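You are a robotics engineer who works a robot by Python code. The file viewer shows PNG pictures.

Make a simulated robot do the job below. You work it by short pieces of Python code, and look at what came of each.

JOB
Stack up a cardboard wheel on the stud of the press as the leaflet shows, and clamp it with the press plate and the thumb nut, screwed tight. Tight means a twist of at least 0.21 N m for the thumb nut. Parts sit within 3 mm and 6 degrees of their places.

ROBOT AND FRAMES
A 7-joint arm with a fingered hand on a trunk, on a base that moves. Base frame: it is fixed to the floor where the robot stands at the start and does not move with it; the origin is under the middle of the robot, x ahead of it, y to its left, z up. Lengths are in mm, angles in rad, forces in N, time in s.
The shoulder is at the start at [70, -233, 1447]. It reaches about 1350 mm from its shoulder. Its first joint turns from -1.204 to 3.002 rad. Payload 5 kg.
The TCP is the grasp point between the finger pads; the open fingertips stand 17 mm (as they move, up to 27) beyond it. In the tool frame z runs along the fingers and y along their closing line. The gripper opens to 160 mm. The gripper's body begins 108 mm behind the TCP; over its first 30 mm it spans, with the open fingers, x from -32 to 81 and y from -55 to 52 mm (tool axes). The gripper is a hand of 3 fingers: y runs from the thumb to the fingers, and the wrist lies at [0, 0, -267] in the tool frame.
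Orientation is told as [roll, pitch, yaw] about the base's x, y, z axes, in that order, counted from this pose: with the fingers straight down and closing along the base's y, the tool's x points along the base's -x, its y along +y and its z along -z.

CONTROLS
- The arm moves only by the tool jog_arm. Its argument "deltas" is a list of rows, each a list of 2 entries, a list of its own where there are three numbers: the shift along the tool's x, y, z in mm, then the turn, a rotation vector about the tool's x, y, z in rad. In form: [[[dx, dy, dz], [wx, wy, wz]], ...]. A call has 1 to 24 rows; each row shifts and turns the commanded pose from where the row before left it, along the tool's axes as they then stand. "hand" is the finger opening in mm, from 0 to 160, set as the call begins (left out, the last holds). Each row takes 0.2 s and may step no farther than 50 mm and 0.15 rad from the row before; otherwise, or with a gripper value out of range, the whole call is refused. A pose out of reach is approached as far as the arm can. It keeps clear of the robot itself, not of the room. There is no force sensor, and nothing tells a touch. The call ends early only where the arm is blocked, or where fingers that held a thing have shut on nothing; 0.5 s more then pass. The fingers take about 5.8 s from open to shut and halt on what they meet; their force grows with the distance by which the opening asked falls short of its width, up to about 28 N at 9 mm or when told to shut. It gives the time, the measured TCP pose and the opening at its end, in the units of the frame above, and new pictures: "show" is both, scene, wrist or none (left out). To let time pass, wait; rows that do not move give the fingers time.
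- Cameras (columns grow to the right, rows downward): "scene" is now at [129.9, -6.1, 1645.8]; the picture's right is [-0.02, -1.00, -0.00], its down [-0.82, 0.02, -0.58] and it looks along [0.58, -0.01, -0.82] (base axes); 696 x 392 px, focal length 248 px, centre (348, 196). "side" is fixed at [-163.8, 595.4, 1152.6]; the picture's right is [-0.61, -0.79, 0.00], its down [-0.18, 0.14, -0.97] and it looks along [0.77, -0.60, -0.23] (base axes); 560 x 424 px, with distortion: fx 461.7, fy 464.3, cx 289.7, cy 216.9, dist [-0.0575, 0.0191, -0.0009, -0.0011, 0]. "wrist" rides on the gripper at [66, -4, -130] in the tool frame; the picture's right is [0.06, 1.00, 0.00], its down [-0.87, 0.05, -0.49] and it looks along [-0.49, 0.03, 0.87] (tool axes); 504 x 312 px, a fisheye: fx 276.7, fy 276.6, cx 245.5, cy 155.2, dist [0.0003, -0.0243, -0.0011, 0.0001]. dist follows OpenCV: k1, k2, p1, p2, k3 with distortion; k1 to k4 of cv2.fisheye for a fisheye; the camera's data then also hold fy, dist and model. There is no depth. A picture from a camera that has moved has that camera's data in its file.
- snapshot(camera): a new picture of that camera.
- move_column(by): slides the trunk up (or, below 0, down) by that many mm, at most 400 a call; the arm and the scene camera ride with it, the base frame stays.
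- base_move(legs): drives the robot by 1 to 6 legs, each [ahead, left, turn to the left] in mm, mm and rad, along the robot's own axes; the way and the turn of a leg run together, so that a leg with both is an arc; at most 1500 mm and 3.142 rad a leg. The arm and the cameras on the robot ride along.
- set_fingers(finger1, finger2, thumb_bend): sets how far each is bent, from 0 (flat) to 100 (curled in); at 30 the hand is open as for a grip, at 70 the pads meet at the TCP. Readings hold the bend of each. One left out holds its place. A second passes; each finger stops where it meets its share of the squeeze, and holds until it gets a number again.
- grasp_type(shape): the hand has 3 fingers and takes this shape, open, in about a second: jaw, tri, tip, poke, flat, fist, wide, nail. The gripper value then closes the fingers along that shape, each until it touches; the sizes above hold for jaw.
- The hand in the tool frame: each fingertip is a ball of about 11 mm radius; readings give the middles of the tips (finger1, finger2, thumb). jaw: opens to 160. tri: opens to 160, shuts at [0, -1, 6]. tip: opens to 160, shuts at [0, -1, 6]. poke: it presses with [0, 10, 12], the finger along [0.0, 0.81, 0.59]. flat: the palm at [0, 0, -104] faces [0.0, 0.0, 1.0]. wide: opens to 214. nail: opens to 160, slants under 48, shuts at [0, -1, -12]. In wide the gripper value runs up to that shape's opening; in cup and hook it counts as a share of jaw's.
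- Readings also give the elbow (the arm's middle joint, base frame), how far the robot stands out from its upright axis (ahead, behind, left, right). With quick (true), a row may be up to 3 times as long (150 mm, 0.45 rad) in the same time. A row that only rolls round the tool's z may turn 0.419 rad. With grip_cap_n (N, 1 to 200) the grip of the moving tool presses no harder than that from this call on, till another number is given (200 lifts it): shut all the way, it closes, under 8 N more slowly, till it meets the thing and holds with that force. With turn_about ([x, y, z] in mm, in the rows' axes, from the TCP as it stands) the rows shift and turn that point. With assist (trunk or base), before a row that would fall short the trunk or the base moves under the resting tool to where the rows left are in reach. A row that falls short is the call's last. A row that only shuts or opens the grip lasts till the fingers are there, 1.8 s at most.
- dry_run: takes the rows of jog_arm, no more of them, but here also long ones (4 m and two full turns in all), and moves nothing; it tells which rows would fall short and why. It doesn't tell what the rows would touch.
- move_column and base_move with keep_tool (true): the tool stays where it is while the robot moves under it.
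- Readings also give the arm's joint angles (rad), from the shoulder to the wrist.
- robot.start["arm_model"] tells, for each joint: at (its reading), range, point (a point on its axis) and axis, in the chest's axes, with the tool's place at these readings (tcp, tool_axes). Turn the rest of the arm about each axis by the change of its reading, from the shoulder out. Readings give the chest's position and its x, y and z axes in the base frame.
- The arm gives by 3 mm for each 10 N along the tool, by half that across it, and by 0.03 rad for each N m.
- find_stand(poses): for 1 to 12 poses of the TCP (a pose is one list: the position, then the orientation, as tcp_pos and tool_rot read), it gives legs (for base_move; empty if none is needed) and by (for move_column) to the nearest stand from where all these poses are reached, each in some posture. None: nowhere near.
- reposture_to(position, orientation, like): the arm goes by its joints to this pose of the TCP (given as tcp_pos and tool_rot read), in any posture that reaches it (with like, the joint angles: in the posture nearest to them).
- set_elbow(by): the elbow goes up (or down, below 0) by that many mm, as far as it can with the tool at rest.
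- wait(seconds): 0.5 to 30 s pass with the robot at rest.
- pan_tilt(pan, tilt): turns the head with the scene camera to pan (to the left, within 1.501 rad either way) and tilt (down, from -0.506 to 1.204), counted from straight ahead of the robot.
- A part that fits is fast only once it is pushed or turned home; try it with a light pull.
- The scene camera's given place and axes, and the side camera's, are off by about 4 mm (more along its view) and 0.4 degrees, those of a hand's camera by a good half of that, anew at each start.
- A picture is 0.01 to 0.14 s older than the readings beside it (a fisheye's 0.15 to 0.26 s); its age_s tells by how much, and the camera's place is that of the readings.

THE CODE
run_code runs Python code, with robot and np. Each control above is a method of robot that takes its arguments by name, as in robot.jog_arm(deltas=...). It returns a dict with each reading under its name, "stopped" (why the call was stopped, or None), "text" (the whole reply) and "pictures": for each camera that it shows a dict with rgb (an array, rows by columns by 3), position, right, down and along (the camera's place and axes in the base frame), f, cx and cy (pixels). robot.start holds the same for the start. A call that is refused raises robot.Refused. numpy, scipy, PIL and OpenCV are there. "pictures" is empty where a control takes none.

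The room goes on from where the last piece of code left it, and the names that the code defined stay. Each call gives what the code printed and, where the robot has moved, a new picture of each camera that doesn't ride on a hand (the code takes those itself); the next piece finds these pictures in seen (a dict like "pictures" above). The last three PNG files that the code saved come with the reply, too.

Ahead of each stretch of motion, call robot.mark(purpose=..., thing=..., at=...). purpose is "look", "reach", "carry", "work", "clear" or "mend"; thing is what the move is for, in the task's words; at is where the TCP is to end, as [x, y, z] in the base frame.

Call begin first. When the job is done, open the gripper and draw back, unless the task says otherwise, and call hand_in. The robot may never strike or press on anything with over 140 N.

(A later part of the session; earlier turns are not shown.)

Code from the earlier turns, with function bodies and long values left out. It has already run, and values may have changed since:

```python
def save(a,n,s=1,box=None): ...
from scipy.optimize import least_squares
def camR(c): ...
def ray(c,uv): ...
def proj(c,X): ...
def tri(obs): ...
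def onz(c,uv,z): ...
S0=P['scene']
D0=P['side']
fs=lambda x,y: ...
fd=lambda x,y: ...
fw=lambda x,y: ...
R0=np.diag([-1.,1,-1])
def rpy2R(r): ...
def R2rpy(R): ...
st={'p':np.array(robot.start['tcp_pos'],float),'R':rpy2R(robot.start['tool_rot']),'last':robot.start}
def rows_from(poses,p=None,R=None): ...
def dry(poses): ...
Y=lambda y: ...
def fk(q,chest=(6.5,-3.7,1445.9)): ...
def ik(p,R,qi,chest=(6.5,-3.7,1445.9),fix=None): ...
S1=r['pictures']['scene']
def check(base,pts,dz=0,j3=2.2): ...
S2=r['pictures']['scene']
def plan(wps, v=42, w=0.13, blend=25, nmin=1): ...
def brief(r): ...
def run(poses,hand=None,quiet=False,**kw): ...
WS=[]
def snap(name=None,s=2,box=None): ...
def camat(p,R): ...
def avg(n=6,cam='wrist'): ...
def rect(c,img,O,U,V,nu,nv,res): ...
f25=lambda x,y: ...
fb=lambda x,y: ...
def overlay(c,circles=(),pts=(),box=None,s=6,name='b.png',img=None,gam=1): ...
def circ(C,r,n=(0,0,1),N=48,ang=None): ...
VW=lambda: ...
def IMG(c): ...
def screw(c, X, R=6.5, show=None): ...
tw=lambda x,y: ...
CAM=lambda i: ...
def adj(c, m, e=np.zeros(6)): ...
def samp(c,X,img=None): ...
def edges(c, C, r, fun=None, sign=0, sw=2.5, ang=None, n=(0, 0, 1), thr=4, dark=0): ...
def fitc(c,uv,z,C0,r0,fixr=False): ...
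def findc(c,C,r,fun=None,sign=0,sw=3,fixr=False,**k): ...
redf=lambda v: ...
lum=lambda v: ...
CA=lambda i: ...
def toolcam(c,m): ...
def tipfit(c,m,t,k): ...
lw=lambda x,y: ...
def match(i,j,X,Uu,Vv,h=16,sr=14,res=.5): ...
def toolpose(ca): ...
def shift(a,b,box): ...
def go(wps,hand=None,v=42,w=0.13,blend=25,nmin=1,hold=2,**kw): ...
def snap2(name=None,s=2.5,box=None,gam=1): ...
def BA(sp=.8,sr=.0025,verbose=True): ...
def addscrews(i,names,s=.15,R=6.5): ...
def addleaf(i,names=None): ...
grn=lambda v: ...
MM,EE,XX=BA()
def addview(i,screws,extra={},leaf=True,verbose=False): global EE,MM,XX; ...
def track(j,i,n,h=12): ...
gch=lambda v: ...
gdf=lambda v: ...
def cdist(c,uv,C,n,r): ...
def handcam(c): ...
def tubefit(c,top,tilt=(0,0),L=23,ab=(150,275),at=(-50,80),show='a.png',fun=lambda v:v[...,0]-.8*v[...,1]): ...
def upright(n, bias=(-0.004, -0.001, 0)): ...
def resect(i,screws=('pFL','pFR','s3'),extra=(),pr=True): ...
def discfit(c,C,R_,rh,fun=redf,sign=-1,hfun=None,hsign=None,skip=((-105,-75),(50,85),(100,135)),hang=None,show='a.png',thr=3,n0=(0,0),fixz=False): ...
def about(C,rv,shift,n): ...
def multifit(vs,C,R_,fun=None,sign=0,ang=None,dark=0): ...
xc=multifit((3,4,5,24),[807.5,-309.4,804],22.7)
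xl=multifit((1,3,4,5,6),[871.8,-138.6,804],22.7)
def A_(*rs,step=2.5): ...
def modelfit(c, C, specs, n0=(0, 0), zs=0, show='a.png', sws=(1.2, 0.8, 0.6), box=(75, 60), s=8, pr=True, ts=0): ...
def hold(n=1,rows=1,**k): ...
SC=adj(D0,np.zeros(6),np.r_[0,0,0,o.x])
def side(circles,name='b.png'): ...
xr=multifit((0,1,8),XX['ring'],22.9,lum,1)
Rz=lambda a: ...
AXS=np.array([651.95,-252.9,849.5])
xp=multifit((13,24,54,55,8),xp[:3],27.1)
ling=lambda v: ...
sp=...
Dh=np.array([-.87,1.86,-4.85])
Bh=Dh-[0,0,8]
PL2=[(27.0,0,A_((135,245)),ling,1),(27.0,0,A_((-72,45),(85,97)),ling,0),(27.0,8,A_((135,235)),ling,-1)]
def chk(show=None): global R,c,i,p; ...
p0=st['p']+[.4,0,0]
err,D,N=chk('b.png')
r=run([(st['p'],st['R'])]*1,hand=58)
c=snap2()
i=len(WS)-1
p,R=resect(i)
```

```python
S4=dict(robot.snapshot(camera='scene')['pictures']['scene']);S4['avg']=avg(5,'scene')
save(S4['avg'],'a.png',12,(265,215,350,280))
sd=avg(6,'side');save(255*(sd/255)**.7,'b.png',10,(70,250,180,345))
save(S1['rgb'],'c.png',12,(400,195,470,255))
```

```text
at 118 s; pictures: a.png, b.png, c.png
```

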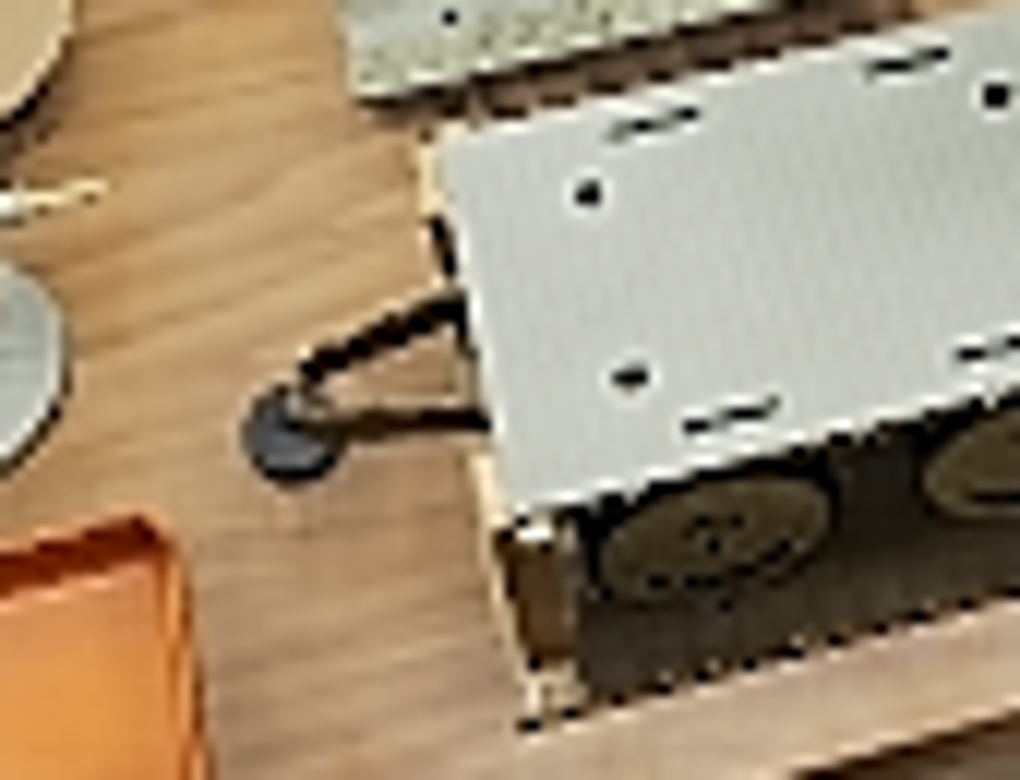

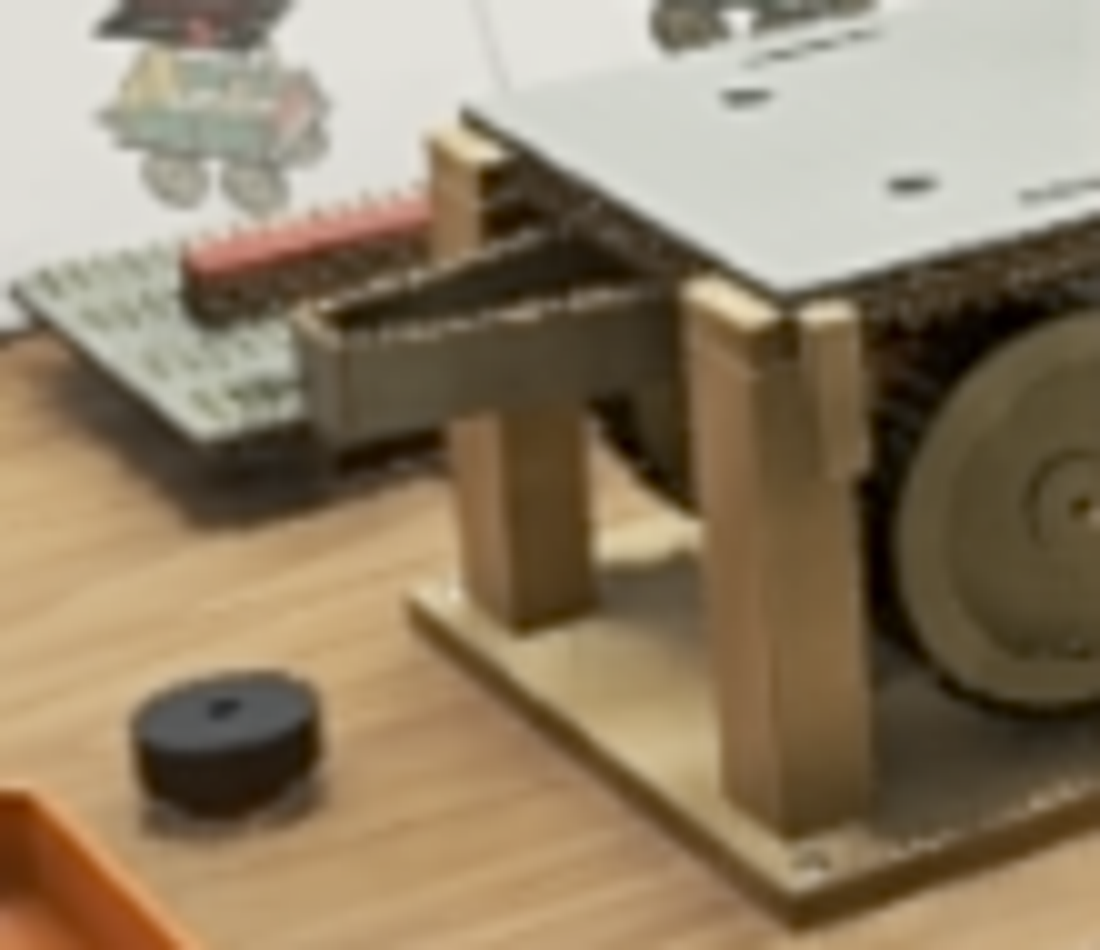

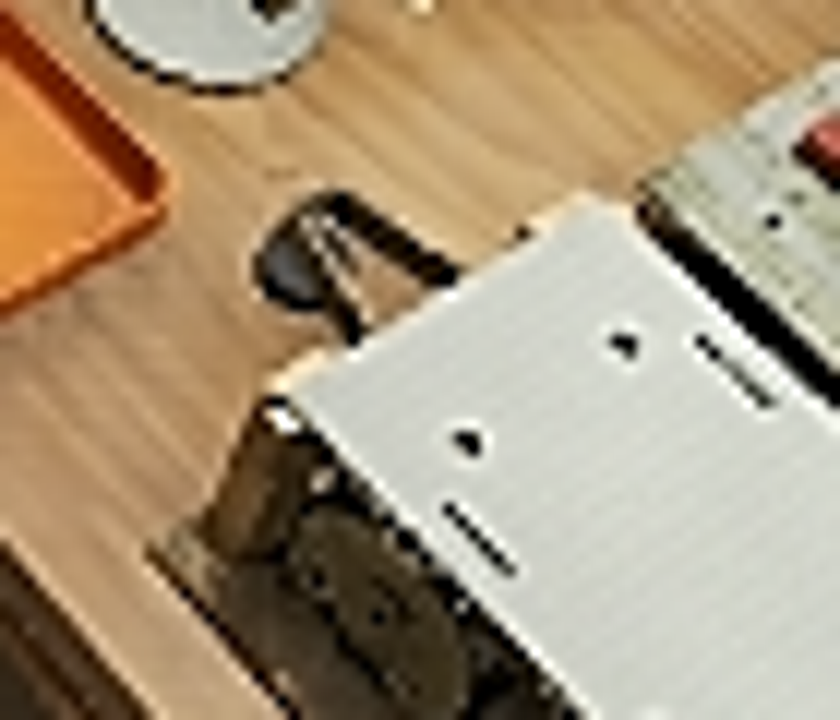

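```python
g4=lambda x,y:(265+x/12-.5,215+y/12-.5);gd=lambda x,y:(70+x/10-.5,250+y/10-.5);g1=lambda x,y:(400+x/12-.5,195+y/12-.5);g2=lambda x,y:(480+x/12-.5,290+y/12-.5);g0=lambda x,y:(170+x/8-.5,160+y/8-.5)
# head camera mount error from known points in the start picture
kn=[(XX['RR'],fs(690,710)),(XX['RL'],fs(403,635)),(xr[:3],fs(292,1036)),(xp[:3],fs(532,622)),(xc[:3],fs(561,717)),(xl[:3],fs(277,642))]
o=least_squares(lambda m:np.r_[np.concatenate([proj(adj(S0,m),X)-uv for X,uv in kn])/.3,m[:3]/4,m[3:]/.007],np.zeros(6),x_scale=[4,4,4,.007,.007,.007]);MH=o.x;print(MH[:3],MH[3:]*1000)
H0,H1,H2,H4=[adj(s,MH) for s in(S0,S1,S2,S4)]
print('nut',tri([(H2,g2(530,474)),(H4,g4(288,428)),(SC,gd(224,709))]))
print('bar near',tri([(H2,g2(597,530)),(H4,g4(300,412)),(SC,gd(331,343)),(H1,g1(300,222))]))
print('bar far',tri([(H2,g2(660,494)),(H4,g4(296,362)),(SC,gd(296,316)),(H1,g1(338,188))]))
print('deck FL',tri([(H2,g2(606,866)),(H4,g4(514,520)),(SC,gd(782,291)),(H1,g1(282,393))]))
print('deck BL',tri([(H4,g4(440,145)),(SC,gd(462,103)),(H1,g1(586,200))]))
print('hole',tri([(H4,g4(631,377)),(SC,gd(911,184)),(H1,g1(468,441))]))
print('base FL',tri([(H2,g2(268,866)),(H4,g4(522,722)),(SC,gd(792,895))]))
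print('tray corner',tri([(H2,g2(350,315)),(H4,g4(145,515)),(SC,(487/7-.5,270+410/7-.5))]))
print('axle end',tri([(H2,g2(752,163)),(H4,g4(105,188)),(SC,(350/7-.5,270+180/7-.5))]))
print('grey disc edge',onz(H2,g2(450,150),783),onz(H2,g2(555,100),783))
for y in (0,-1.57,-.8): print(dry([(st['p']+[0,0,110],st['R']),([632,440,950],Y(y)),([632,421,800],Y(y))]))
print(robot.find_stand(poses=[[632,421,800,0,0,-1.57]])['text'])
```

```text
[2.96 1.11 3.53] [-7.88  0.71 -4.21]
nut (array([623.41, 420.59, 800.86]), [array([-1.2, -1. ]), array([ 1.1, -0.3]), array([-0.6, -0.5])])
bar near (array([585.2 , 404.15, 873.95]), [array([-0.7, -1.1]), array([ 1.6, -0.3]), array([0.8, 0.7]), array([-0.4, -1. ])])
bar far (array([602.21, 406.39, 874.92]), [array([-0.8, -0.5]), array([ 1. , -0.4]), array([-0.2,  0.1]), array([-0.2, -0.5])])
deck FL (array([533.66, 347.67, 887.76]), [array([-1.8, -0.8]), array([ 0.8, -0.6]), array([-0.3, -0.4]), array([ 0.2, -0.2])])
deck BL (array([658.53, 360.56, 888.61]), [array([0.4, 0.3]), array([-0.6, -0.1]), array([ 0.1, -0.1])])
hole (array([570.71, 311.26, 887.14]), [array([ 0.7, -0.1]), array([-0.8,  0.1]), array([-0.3, -0.2])])
base FL (array([516.8 , 359.21, 791.02]), [array([-0.6, -1. ]), array([ 0.6, -0.2]), array([ 0.1, -0.3])])
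tray corner (array([596.26, 463.03, 809.75]), [array([-1.1, -1.1]), array([ 1.2, -0.2]), array([-0.6, -0.6])])
axle end (array([703.57, 470.33, 832.89]), [array([-1.3, -0.6]), array([ 1. , -0.4]), array([-0.9, -0.6])])
grey disc edge [666.25 493.23 783.  ] [702.95 498.79 783.  ]
would fall short: row 2, 3 (row 2: the arm would meet the robot's body; short by 309.0 mm and 0.0 rad; another posture of the arm reaches the last pose; with assist the robot looks for a place from which the rows are in reach)
fingertips at the last pose, as now bent (base frame): [[615.0, 464.0, 796.0], [645.0, 463.0, 796.0], [630.0, 383.0, 797.0]]
would fall short: row 2, 3 (row 2: the arm would meet the robot's body; short by 311.0 mm and 0.716 rad; another posture of the arm reaches the last pose; with assist the robot looks for a place from which the rows are in reach)
fingertips at the last pose, as now bent (base frame): [[670.0, 439.0, 796.0], [669.0, 409.0, 796.0], [589.0, 423.0, 797.0]]
would fall short: row 2, 3 (row 2: the arm would meet the robot's body; short by 309.0 mm and 0.367 rad; another posture of the arm reaches the last pose; with assist the robot looks for a place from which the rows are in reach)
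fingertips at the last pose, as now bent (base frame): [[648.0, 462.0, 796.0], [669.0, 440.0, 796.0], [601.0, 395.0, 797.0]]
legs: []
by: 0.0
at 118 s; pictures: scene, side
```

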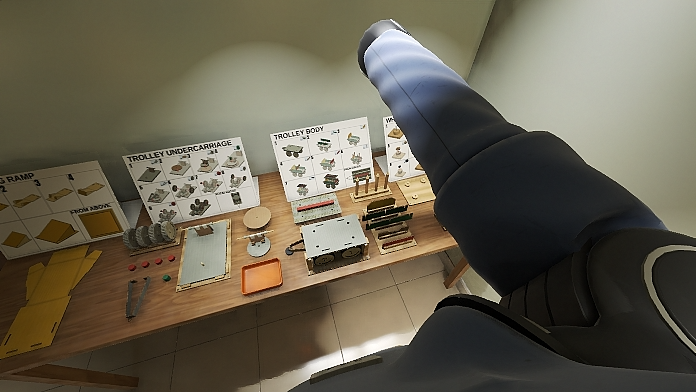

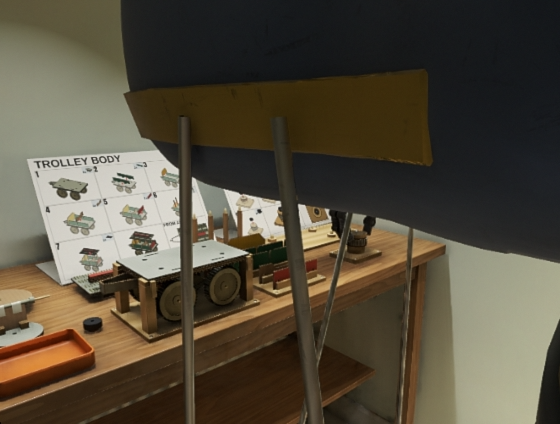

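```python
for h in (1.1,1.2,1.3):
    for j3 in (2.0,2.2):
        print(h,j3);check((-1.7,301.2,h),[([625,421,800],1.0),([625,421,950],1.0)],j3=j3)
B0=np.array([-1.7,301.2,0])
for h in (1.2,1.3):
    T=lambda X:B0+Rz(.255-h)@(np.array(X)-B0)
    y=4.36+.255-h
    print(T([630,430,950]),y,dry([(st['p']+[0,0,45],st['R']),(T([630,430,950]),Y(1.2)),(T([630,430,950]),Y(2.4)),(T([630,430,950]),Y(y)),(T([625,421,798]),Y(y))]))
```

```text
1.1 2.0
   [625, 421, 800] 1.0 [ 1.26 -0.22  2.    2.14  1.31 -0.52  1.32] 0.0
   [625, 421, 950] 1.0 [ 1.61 -0.15  2.    2.35  1.24 -0.27  1.09] 0.0
1.1 2.2
   [625, 421, 800] 1.0 [ 1.43 -0.12  2.2   2.16  1.08 -0.46  1.28] 0.0
   [625, 421, 950] 1.0 [ 1.81 -0.03  2.2   2.36  0.95 -0.24  1.07] 0.0
1.2 2.0
   [625, 421, 800] 1.0 [ 1.21 -0.11  2.    2.16  1.38 -0.55  1.27] 0.0
   [625, 421, 950] 1.0 [ 1.61 -0.    2.    2.38  1.24 -0.28  1.02] 0.0
1.2 2.2
   [625, 421, 800] 1.0 [ 1.4   0.    2.2   2.17  1.12 -0.49  1.22] 0.0
   [625, 421, 950] 1.0 [ 1.84  0.14  2.2   2.38  0.9  -0.25  1.  ] 0.0
1.3 2.0
   [625, 421, 800] 1.0 [ 1.15 -0.    2.    2.17  1.47 -0.59  1.21] 0.001
   [625, 421, 950] 1.0 [ 1.61  0.15  2.    2.39  1.24 -0.29  0.95] 0.0
1.3 2.2
   [625, 421, 800] 1.0 [ 1.36  0.12  2.2   2.19  1.18 -0.51  1.17] 0.0
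   [625, 421, 950] 1.0 [ 1.92  0.33  2.2   2.4   0.8  -0.26  0.92] 0.0
[ 472.71 -135.35  950.  ] 3.415 every row is in reach
fingertips at the last pose, as now bent (base frame): [[486.0, -169.0, 794.0], [457.0, -176.0, 794.0], [450.0, -95.0, 795.0]]
[ 426.75 -180.53  950.  ] 3.3150000000000004 every row is in reach
fingertips at the last pose, as now bent (base frame): [[437.0, -215.0, 794.0], [407.0, -219.0, 794.0], [408.0, -138.0, 795.0]]
at 118 s; pictures: scene, side
```

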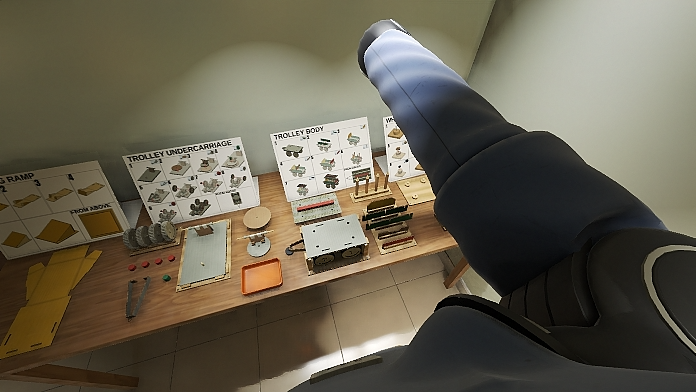

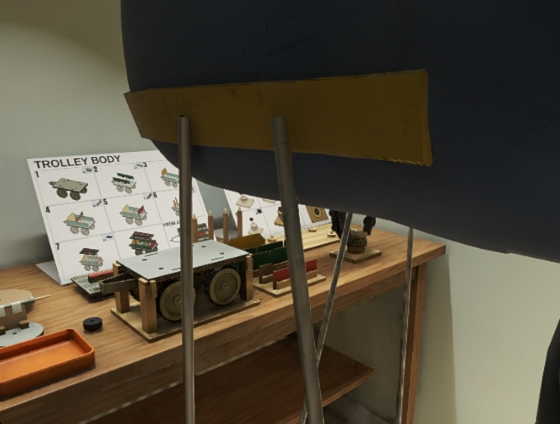

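```python
robot.mark(purpose='reach',thing='thumb nut',at=[625,421,801])
T=lambda X:B0+Rz(.255-1.2)@(np.array(X)-B0)
tg=T([630,428,935])
pl=plan([(st['p']+[0,0,42],Y(.25)),(tg,Y(1.9))],v=30,w=.14,blend=15)
pl=pl[:-1]+[(tg,Y(1.9+.09))]+[(tg,Y(y)) for y in (2.25,2.62,3.0,3.29,3.415)]
print(max(np.linalg.norm(x[1]) for x in rows_from(pl)[:-5]),len(pl))
r=run(pl[:3],quiet=True);r=run(pl[3:],hand=46)
r=robot.base_move(legs=[[0,0,.945]]);print(r['text'])
def resync(r,off=(0,0,0)):
    st['p']=np.array(r['tcp_pos'],float)-off;st['R']=rpy2R(r['tool_rot']);st['last']=r
resync(r)
r=run([(st['p'],st['R'])]*1)
c=snap2('a.png',gam=.8)
```

```text
0.1368314272485102 21
t 123.4 tcp [468.8, -134.8, 936.5] [-0.001, 0.001, -2.868] open 45.1 tips [[14.2, 33.4, 5.9], [-15.3, 33.4, 5.9], [0.3, -33.9, 5.7]] stop None | cmd [ 471.08 -136.52  935.  ] [0.0, 0.0, -2.868] q [1.58, -0.017, 2.012, 2.365, 1.248, -0.309, -2.318]
time: 126.1
tcp_pos: [627.5, 430.1, 937.0]
tool_rot: [0.001, -0.001, -1.923]
opening: 45.1
shape: tip
bend: [59.0, 59.0, 59.0]
fingertips: [[14.2, 33.4, 5.9], [-15.3, 33.4, 5.9], [0.3, -33.9, 5.7]]
joint angles: [1.58, -0.019, 2.011, 2.365, 1.246, -0.307, -2.314]
elbow: [467.9, 798.4, 1440.5]
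trunk travel left (down, up): [-839.0, 101.0]
robot x, y, heading: [-5.1, 305.1, 1.2]
stands out: [724.0, 280.0, 280.0, 634.0]
chest position: [3.8, 307.7, 1447.6]
chest axes: [[0.363, 0.9318, -0.0045], [-0.9318, 0.363, 0.003], [0.0045, 0.0031, 1.0]]
head pan, tilt: [-0.449, 0.852]
t 126.4 tcp [627.7, 429.9, 936.7] [-0.001, 0.001, -1.923] open 45.1 tips [[14.2, 33.4, 5.9], [-15.3, 33.4, 5.9], [0.3, -33.9, 5.7]] stop None | cmd [627.5 430.1 937. ] [0.001, -0.001, -1.923] q [1.58, -0.017, 2.011, 2.367, 1.248, -0.307, -2.316]
wrist pic 71 [ 646.1  492.3 1067. ]
at 126 s; pictures: scene, side, a.png
```

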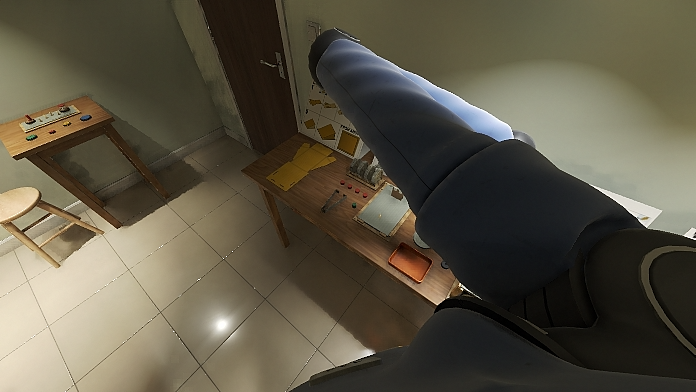

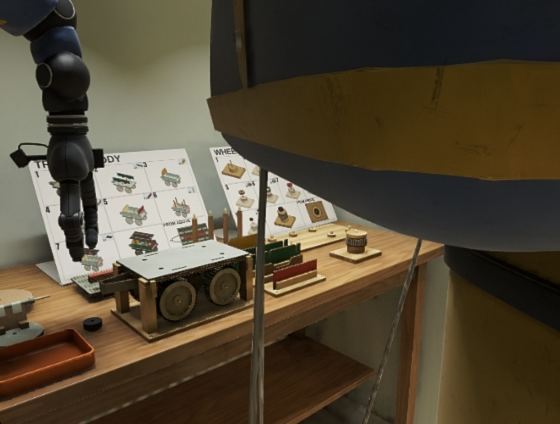

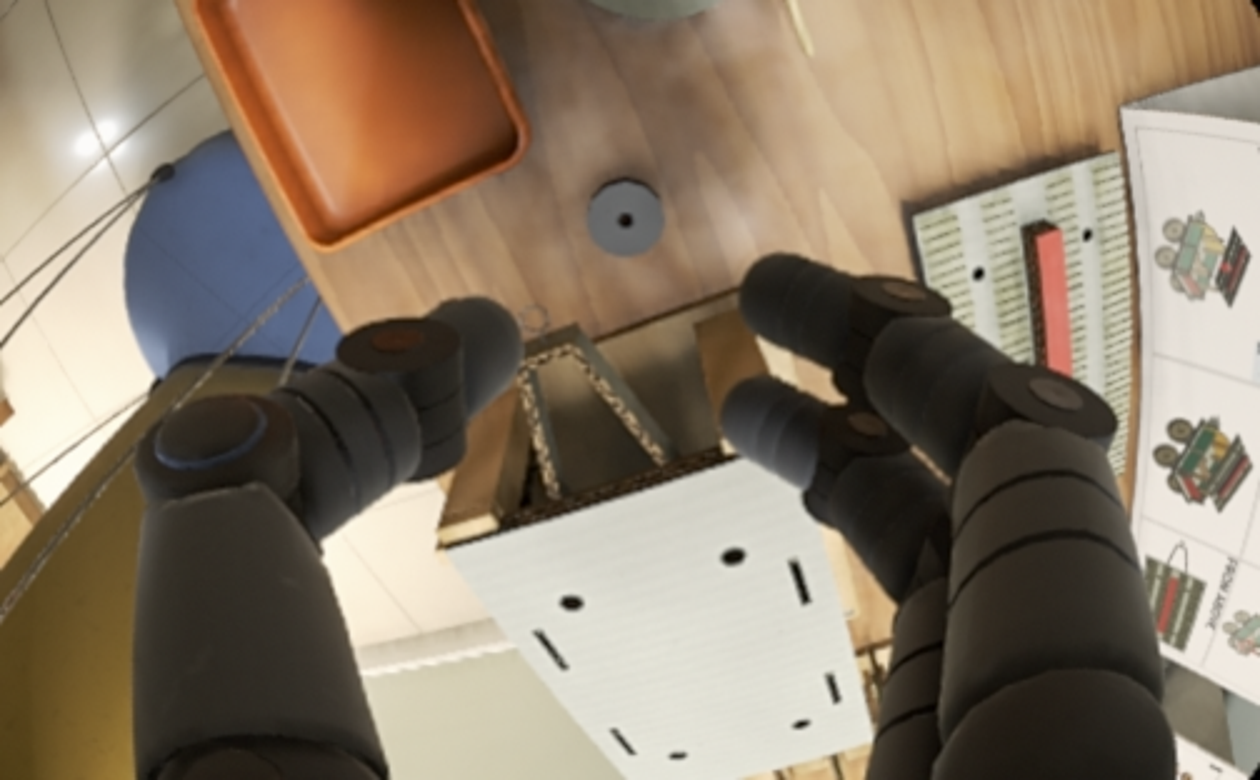

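```python
ca=CA(71)
N0,e=tri([(ca,f25(626,220)),(SC,gd(224,709))]);print('nut',N0,e)
F={}
for n,a,b_ in (('bar far',(573,345),gd(296,316)),('bar near',(519,364),gd(331,343)),('deck FL',(441,549),gd(782,291)),('hole',(571,602),gd(911,184)),('hole2',(733,556),gd(745,97)),('tray',(527,150),(487/7-.5,270+410/7-.5))):
    F[n],e=tri([(ca,f25(*a)),(SC,b_)]);print(n,F[n],e)
F['bar root far']=onz(ca,f25(665,460),F['bar far'][2]);F['tray edge']=onz(ca,f25(440,203),F['tray'][2]);F['tray c2']=onz(ca,f25(515,168),F['tray'][2])
print(findc(ca,N0,15.5,lum,1)[:4])
for y in (-1.92,-2.05):
    print(y,{n:(Y(y).T@(X-N0)).round().tolist() for n,X in F.items()})
overlay(ca,[circ(N0,15.5)],[],(220,60,280,115),14,'a.png');
```

```text
nut [625.84 420.79 798.11] [array([0.3, 1.7]), array([-1. ,  0.5])]
bar far [603.75 407.4  873.82] [array([0.4, 2.3]), array([-1. ,  0.6])]
bar near [585.54 406.63 874.62] [array([0.4, 2. ]), array([-0.9,  0.6])]
deck FL [533.74 348.87 885.56] [array([0.4, 2.4]), array([-1.,  1.])]
hole [570.85 311.01 885.65] [array([0.3, 1.8]), array([-0.6,  0.8])]
hole2 [634.49 316.75 885.78] [array([0.4, 1.9]), array([-0.6,  0.8])]
tray [599.1  462.15 807.2 ] [array([0.1, 0.4]), array([-0.2,  0.1])]
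(array([626.23, 423.41, 798.11]), np.float64(16.39958278003352), 66, 0.20510160635933516)
-1.92 {'bar far': [-20.0, -16.0, -76.0], 'bar near': [-27.0, -33.0, -77.0], 'deck FL': [-99.0, -62.0, -87.0], 'hole': [-122.0, -14.0, -88.0], 'hole2': [-95.0, 44.0, -88.0], 'tray': [30.0, -39.0, -9.0], 'bar root far': [-60.0, 16.0, -76.0], 'tray edge': [9.0, -73.0, -9.0], 'tray c2': [23.0, -44.0, -9.0]}
-2.05 {'bar far': [-22.0, -13.0, -76.0], 'bar near': [-31.0, -29.0, -77.0], 'deck FL': [-106.0, -49.0, -87.0], 'hole': [-123.0, 2.0, -88.0], 'hole2': [-88.0, 56.0, -88.0], 'tray': [24.0, -43.0, -9.0], 'bar root far': [-57.0, 23.0, -76.0], 'tray edge': [-1.0, -74.0, -9.0], 'tray c2': [17.0, -46.0, -9.0]}
at 126 s; pictures: a.png
```

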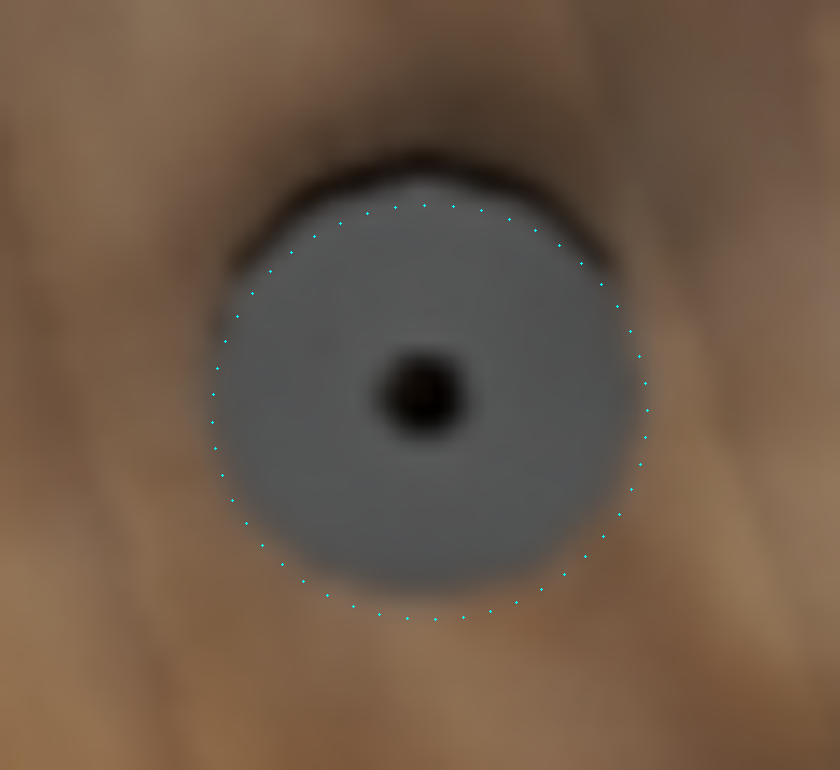

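```python
N0=findc(ca,N0+[0,1.7,0],3,lum,1,sw=2)[0];print(N0)
Rn=Y(-1.96)
r=go([(np.r_[N0[:2],890]+Rn@[6,0,0],Rn),(np.r_[N0[:2],828]+Rn@[1,-2,0],Rn)],v=22,blend=10,hand=41)
c=snap2('a.png',gam=.8);i=len(WS)-1
h2=findc(CA(i),N0,3,lum,1,sw=2.5)[0]
print(tri([(CA(71),proj(CA(71),N0)),(CA(i),proj(CA(i),h2))]))
rb=lambda v:v[...,0]-v[...,2]
for j,C in((71,N0),(i,h2)): print(findc(CA(j),C,15.8,rb,1,sw=1.5,ang=A_((150,350)))[:4])
u=proj(CA(i),h2).round().astype(int)
overlay(CA(i),[circ(h2,15.8)],[],(u[0]-40,u[1]-40,u[0]+40,u[1]+35),12,'b.png',gam=.6);
sd=avg(6,'side');save(255*(sd/255)**.6,'c.png',8,(40,215,150,345))
```

```text
[625.86 422.44 798.11]
t 128.9 tcp [623.7, 423.9, 828.2] [-0.002, 0.003, -1.961] open 41.8 tips [[15.3, 31.3, 7.0], [-15.3, 30.7, 6.4], [-0.1, -33.3, 3.7]] stop None | cmd [624.39 424.13 828.  ] [0.0, 0.0, -1.96] q [1.419, -0.014, 2.152, 2.225, 1.183, -0.473, -2.149]
wrist pic 72 [646.  485.1 958.3]
(array([626.6 , 422.87, 800.29]), [array([ 0.6, -0. ]), array([-1. ,  0.1])])
(array([625.92, 422.44, 798.11]), np.float64(15.526257319743236), 80, 0.09253442637788822)
(array([627.07, 421.99, 798.11]), np.float64(15.583284964777096), 76, 0.0885989390706241)
at 129 s; pictures: scene, side, a.png, b.png, c.png
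```

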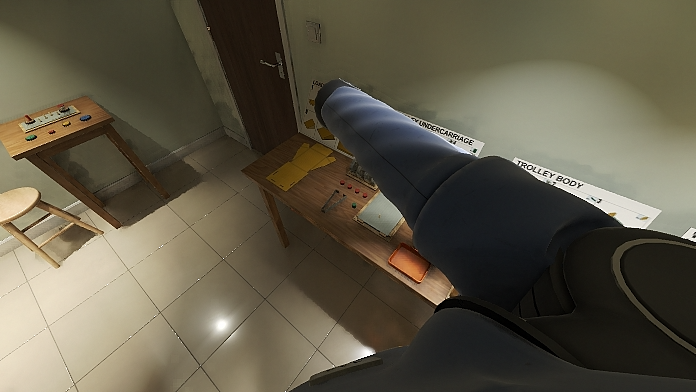

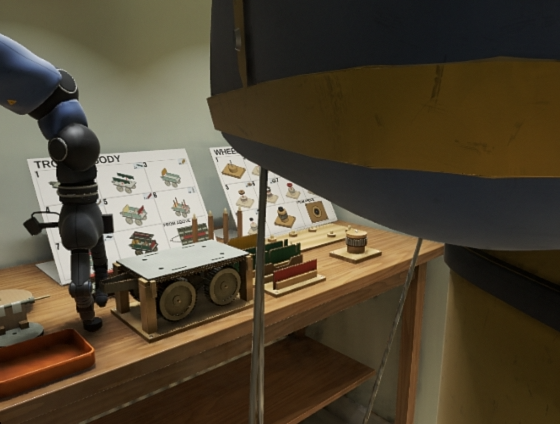

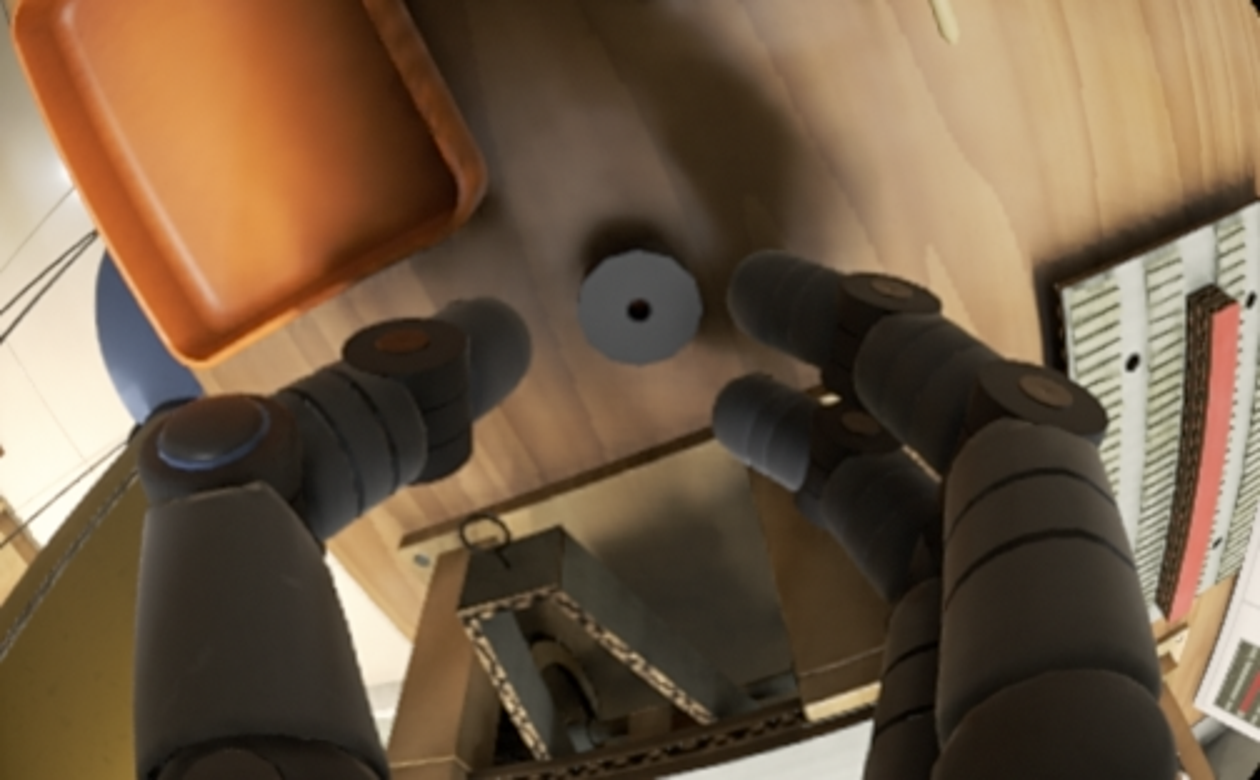

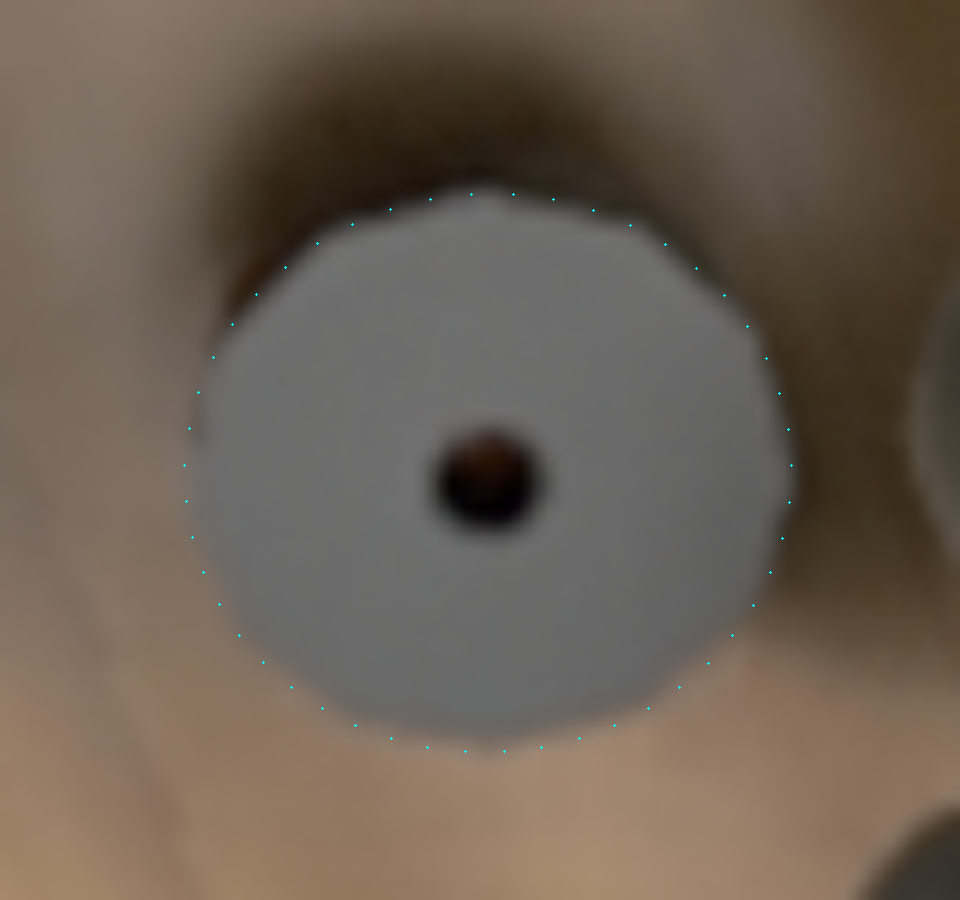

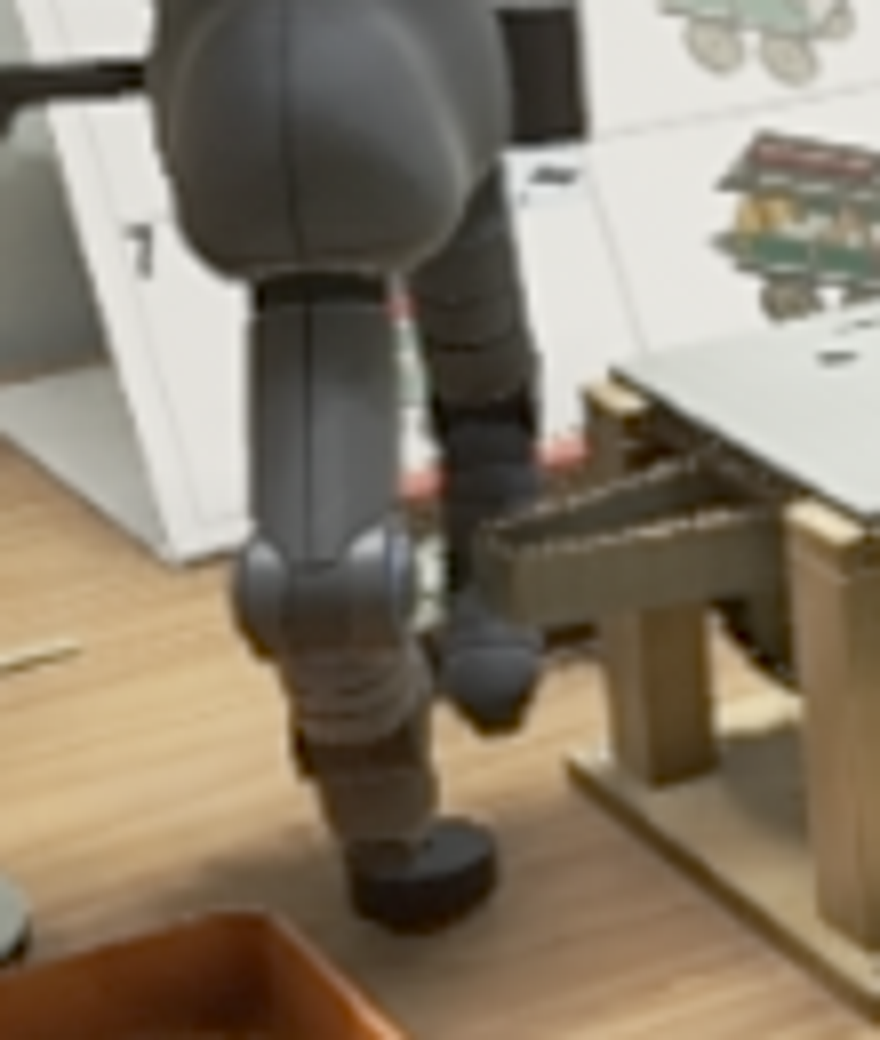

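```python
p,R=toolpose(CA(72));Nw=onz(CA(72),proj(CA(72),h2),799.0);Dh=R0@R.T@(Nw-p);print(Nw,Dh)
d=st['R']@R0@(Dh-[-.7,3.0,-5.0])
r=go([(st['p']+d,None)],v=12,hold=1)
c=snap2();i=len(WS)-1;hc=handcam(c)
h3=findc(hc,[-.7,3,-5],3,lum,1,sw=3)[0]
for j,C in((72,Dh),(i,h3)): print(findc(handcam(WS[j]),C,15.5,rb,1,sw=1.5,ang=A_((-100,100)))[:4])
u=proj(hc,h3).round().astype(int);overlay(hc,[circ(h3,15.5)],[],(u[0]-75,u[1]-55,u[0]+75,u[1]+55),8,'b.png',gam=.6)
sd=avg(6,'side');save(255*(sd/255)**.6,'c.png',8,(40,235,150,345))
```

```text
[627.06 422.18 799.  ] [ -0.13   3.44 -28.9 ]
t 130.0 tcp [625.2, 422.7, 804.1] [-0.002, 0.003, -1.961] open 41.8 tips [[15.3, 31.3, 7.0], [-15.3, 30.7, 6.4], [-0.1, -33.3, 3.7]] stop None | cmd [624.58 423.43 804.1 ] [0.0, 0.0, -1.96] q [1.382, -0.017, 2.175, 2.187, 1.166, -0.501, -2.108]
wrist pic 73 [646.7 485.5 934.4]
(array([ -0.3 ,   3.49, -28.9 ]), np.float64(15.48198051788774), 76, 0.08938409575521344)
(array([-0.96,  1.57, -5.  ]), np.float64(15.418252350910471), 78, 0.11118124310547106)
at 130 s; pictures: scene, side, b.png, c.png
```

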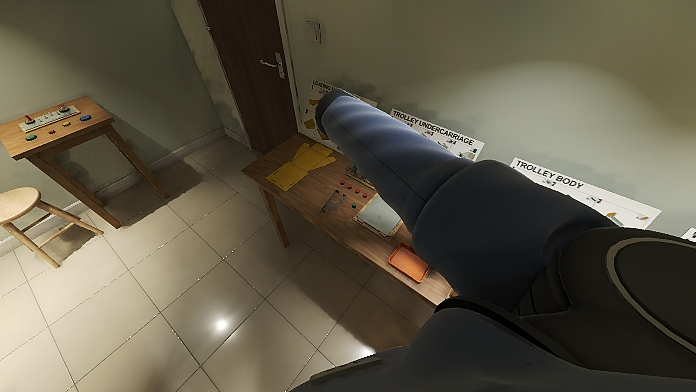

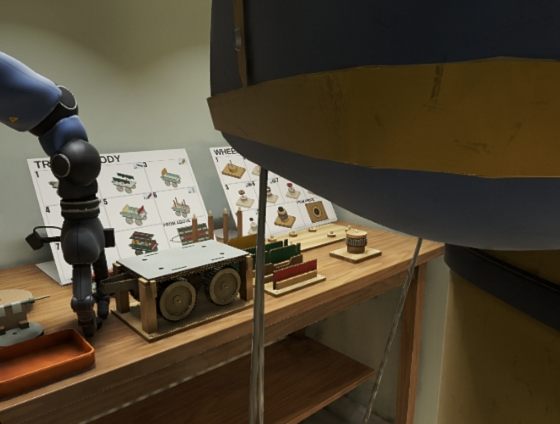

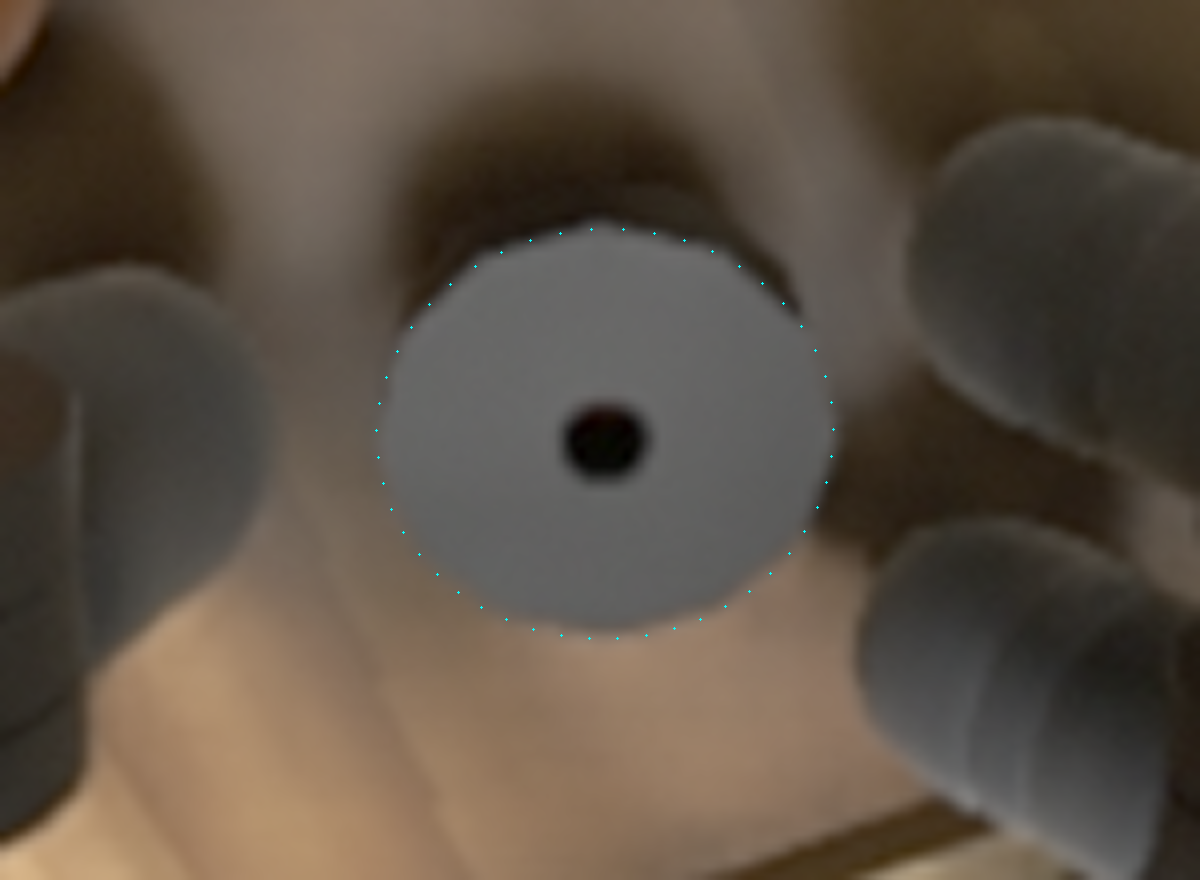

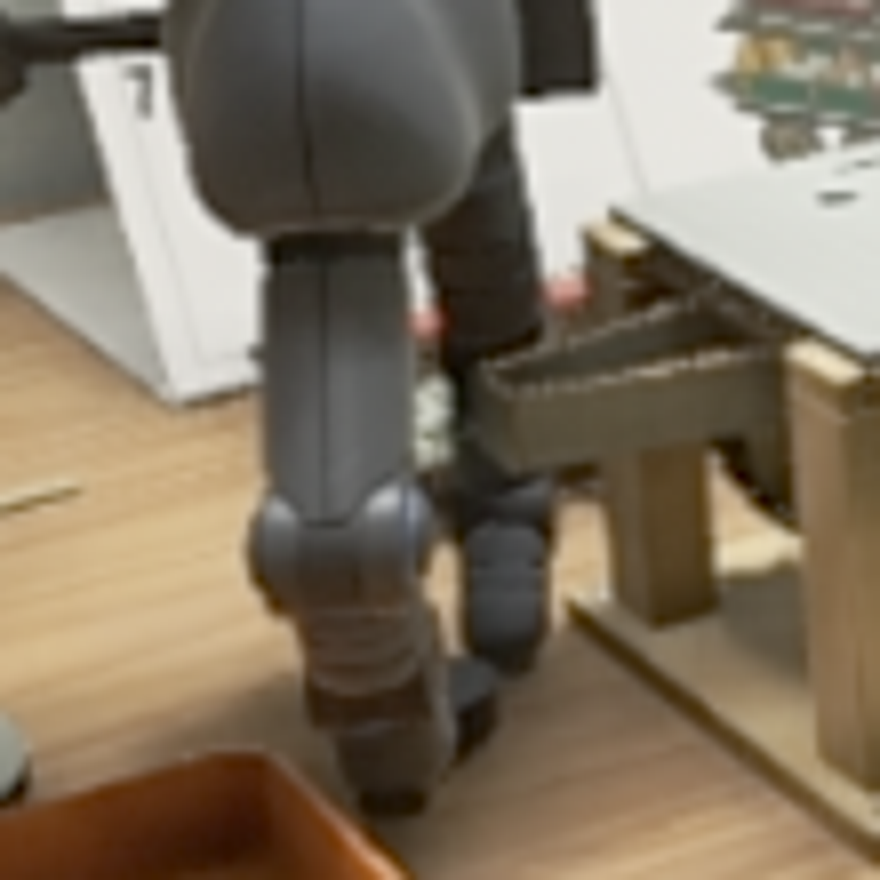

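```python
r=run([(st['p']+st['R']@[0,-1.3,0],st['R'])]*3,hand=0,grip_cap_n=14)
c=snap2();hc=handcam(c)
h4=findc(hc,[-.8,3,-4],3,lum,1,sw=3);print(h4[:4]);h4=h4[0]
u=proj(hc,h4).round().astype(int);overlay(hc,[circ(h4,15.5)],[],(u[0]-75,u[1]-55,u[0]+75,u[1]+55),8,'b.png',gam=.6)
assert r['opening']>12
robot.mark(purpose='carry',thing='thumb nut',at=[652,-253,872])
r=go([(st['p']+st['R']@[0,0,-12],None),(st['p']+st['R']@[5,0,-35],None),(st['p']+st['R']@[5,0,-128],None)],v=25,blend=6,hold=1)
c=snap2();hc=handcam(c);iN=len(WS)-1
h4=findc(hc,h4,3,lum,1,sw=2);print(h4[:4]);h4=h4[0]
overlay(hc,[circ(h4,15.5)],[],(u[0]-55,u[1]-50,u[0]+55,u[1]+40),11,'a.png',gam=.5);
sd=avg(8,'side');save(255*(sd/255)**.5,'c.png',16,(60,230,115,280))
```

```text
t 131.1 tcp [623.8, 422.9, 802.8] [-0.002, 0.003, -1.961] open 17.0 tips [[15.1, 20.4, 6.7], [-15.0, 21.2, 6.6], [0.4, -24.0, 5.9]] stop None | cmd [623.38 423.92 804.1 ] [0.0, 0.0, -1.96] q [1.382, -0.017, 2.176, 2.189, 1.166, -0.503, -2.108]
wrist pic 74 [645.1 485.8 934.2]
(array([-0.29,  1.9 , -4.  ]), np.float64(2.990450686347543), 114, 0.0575338756059971)
t 133.0 tcp [626.7, 428.2, 931.8] [-0.002, 0.004, -1.961] open 19.6 tips [[15.1, 19.7, 5.5], [-15.3, 19.5, 5.5], [0.0, -20.9, 4.6]] stop None | cmd [625.28 428.55 932.1 ] [0.0, 0.0, -1.96] q [1.599, -0.002, 2.04, 2.363, 1.213, -0.314, -2.283]
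wrist pic 75 [ 648.1  489.9 1061.4]
(array([-0.11,  2.9 , -4.  ]), np.float64(2.959632125190236), 101, 0.02695078158830544)
at 133 s; pictures: scene, side, b.png, a.png, c.png
```

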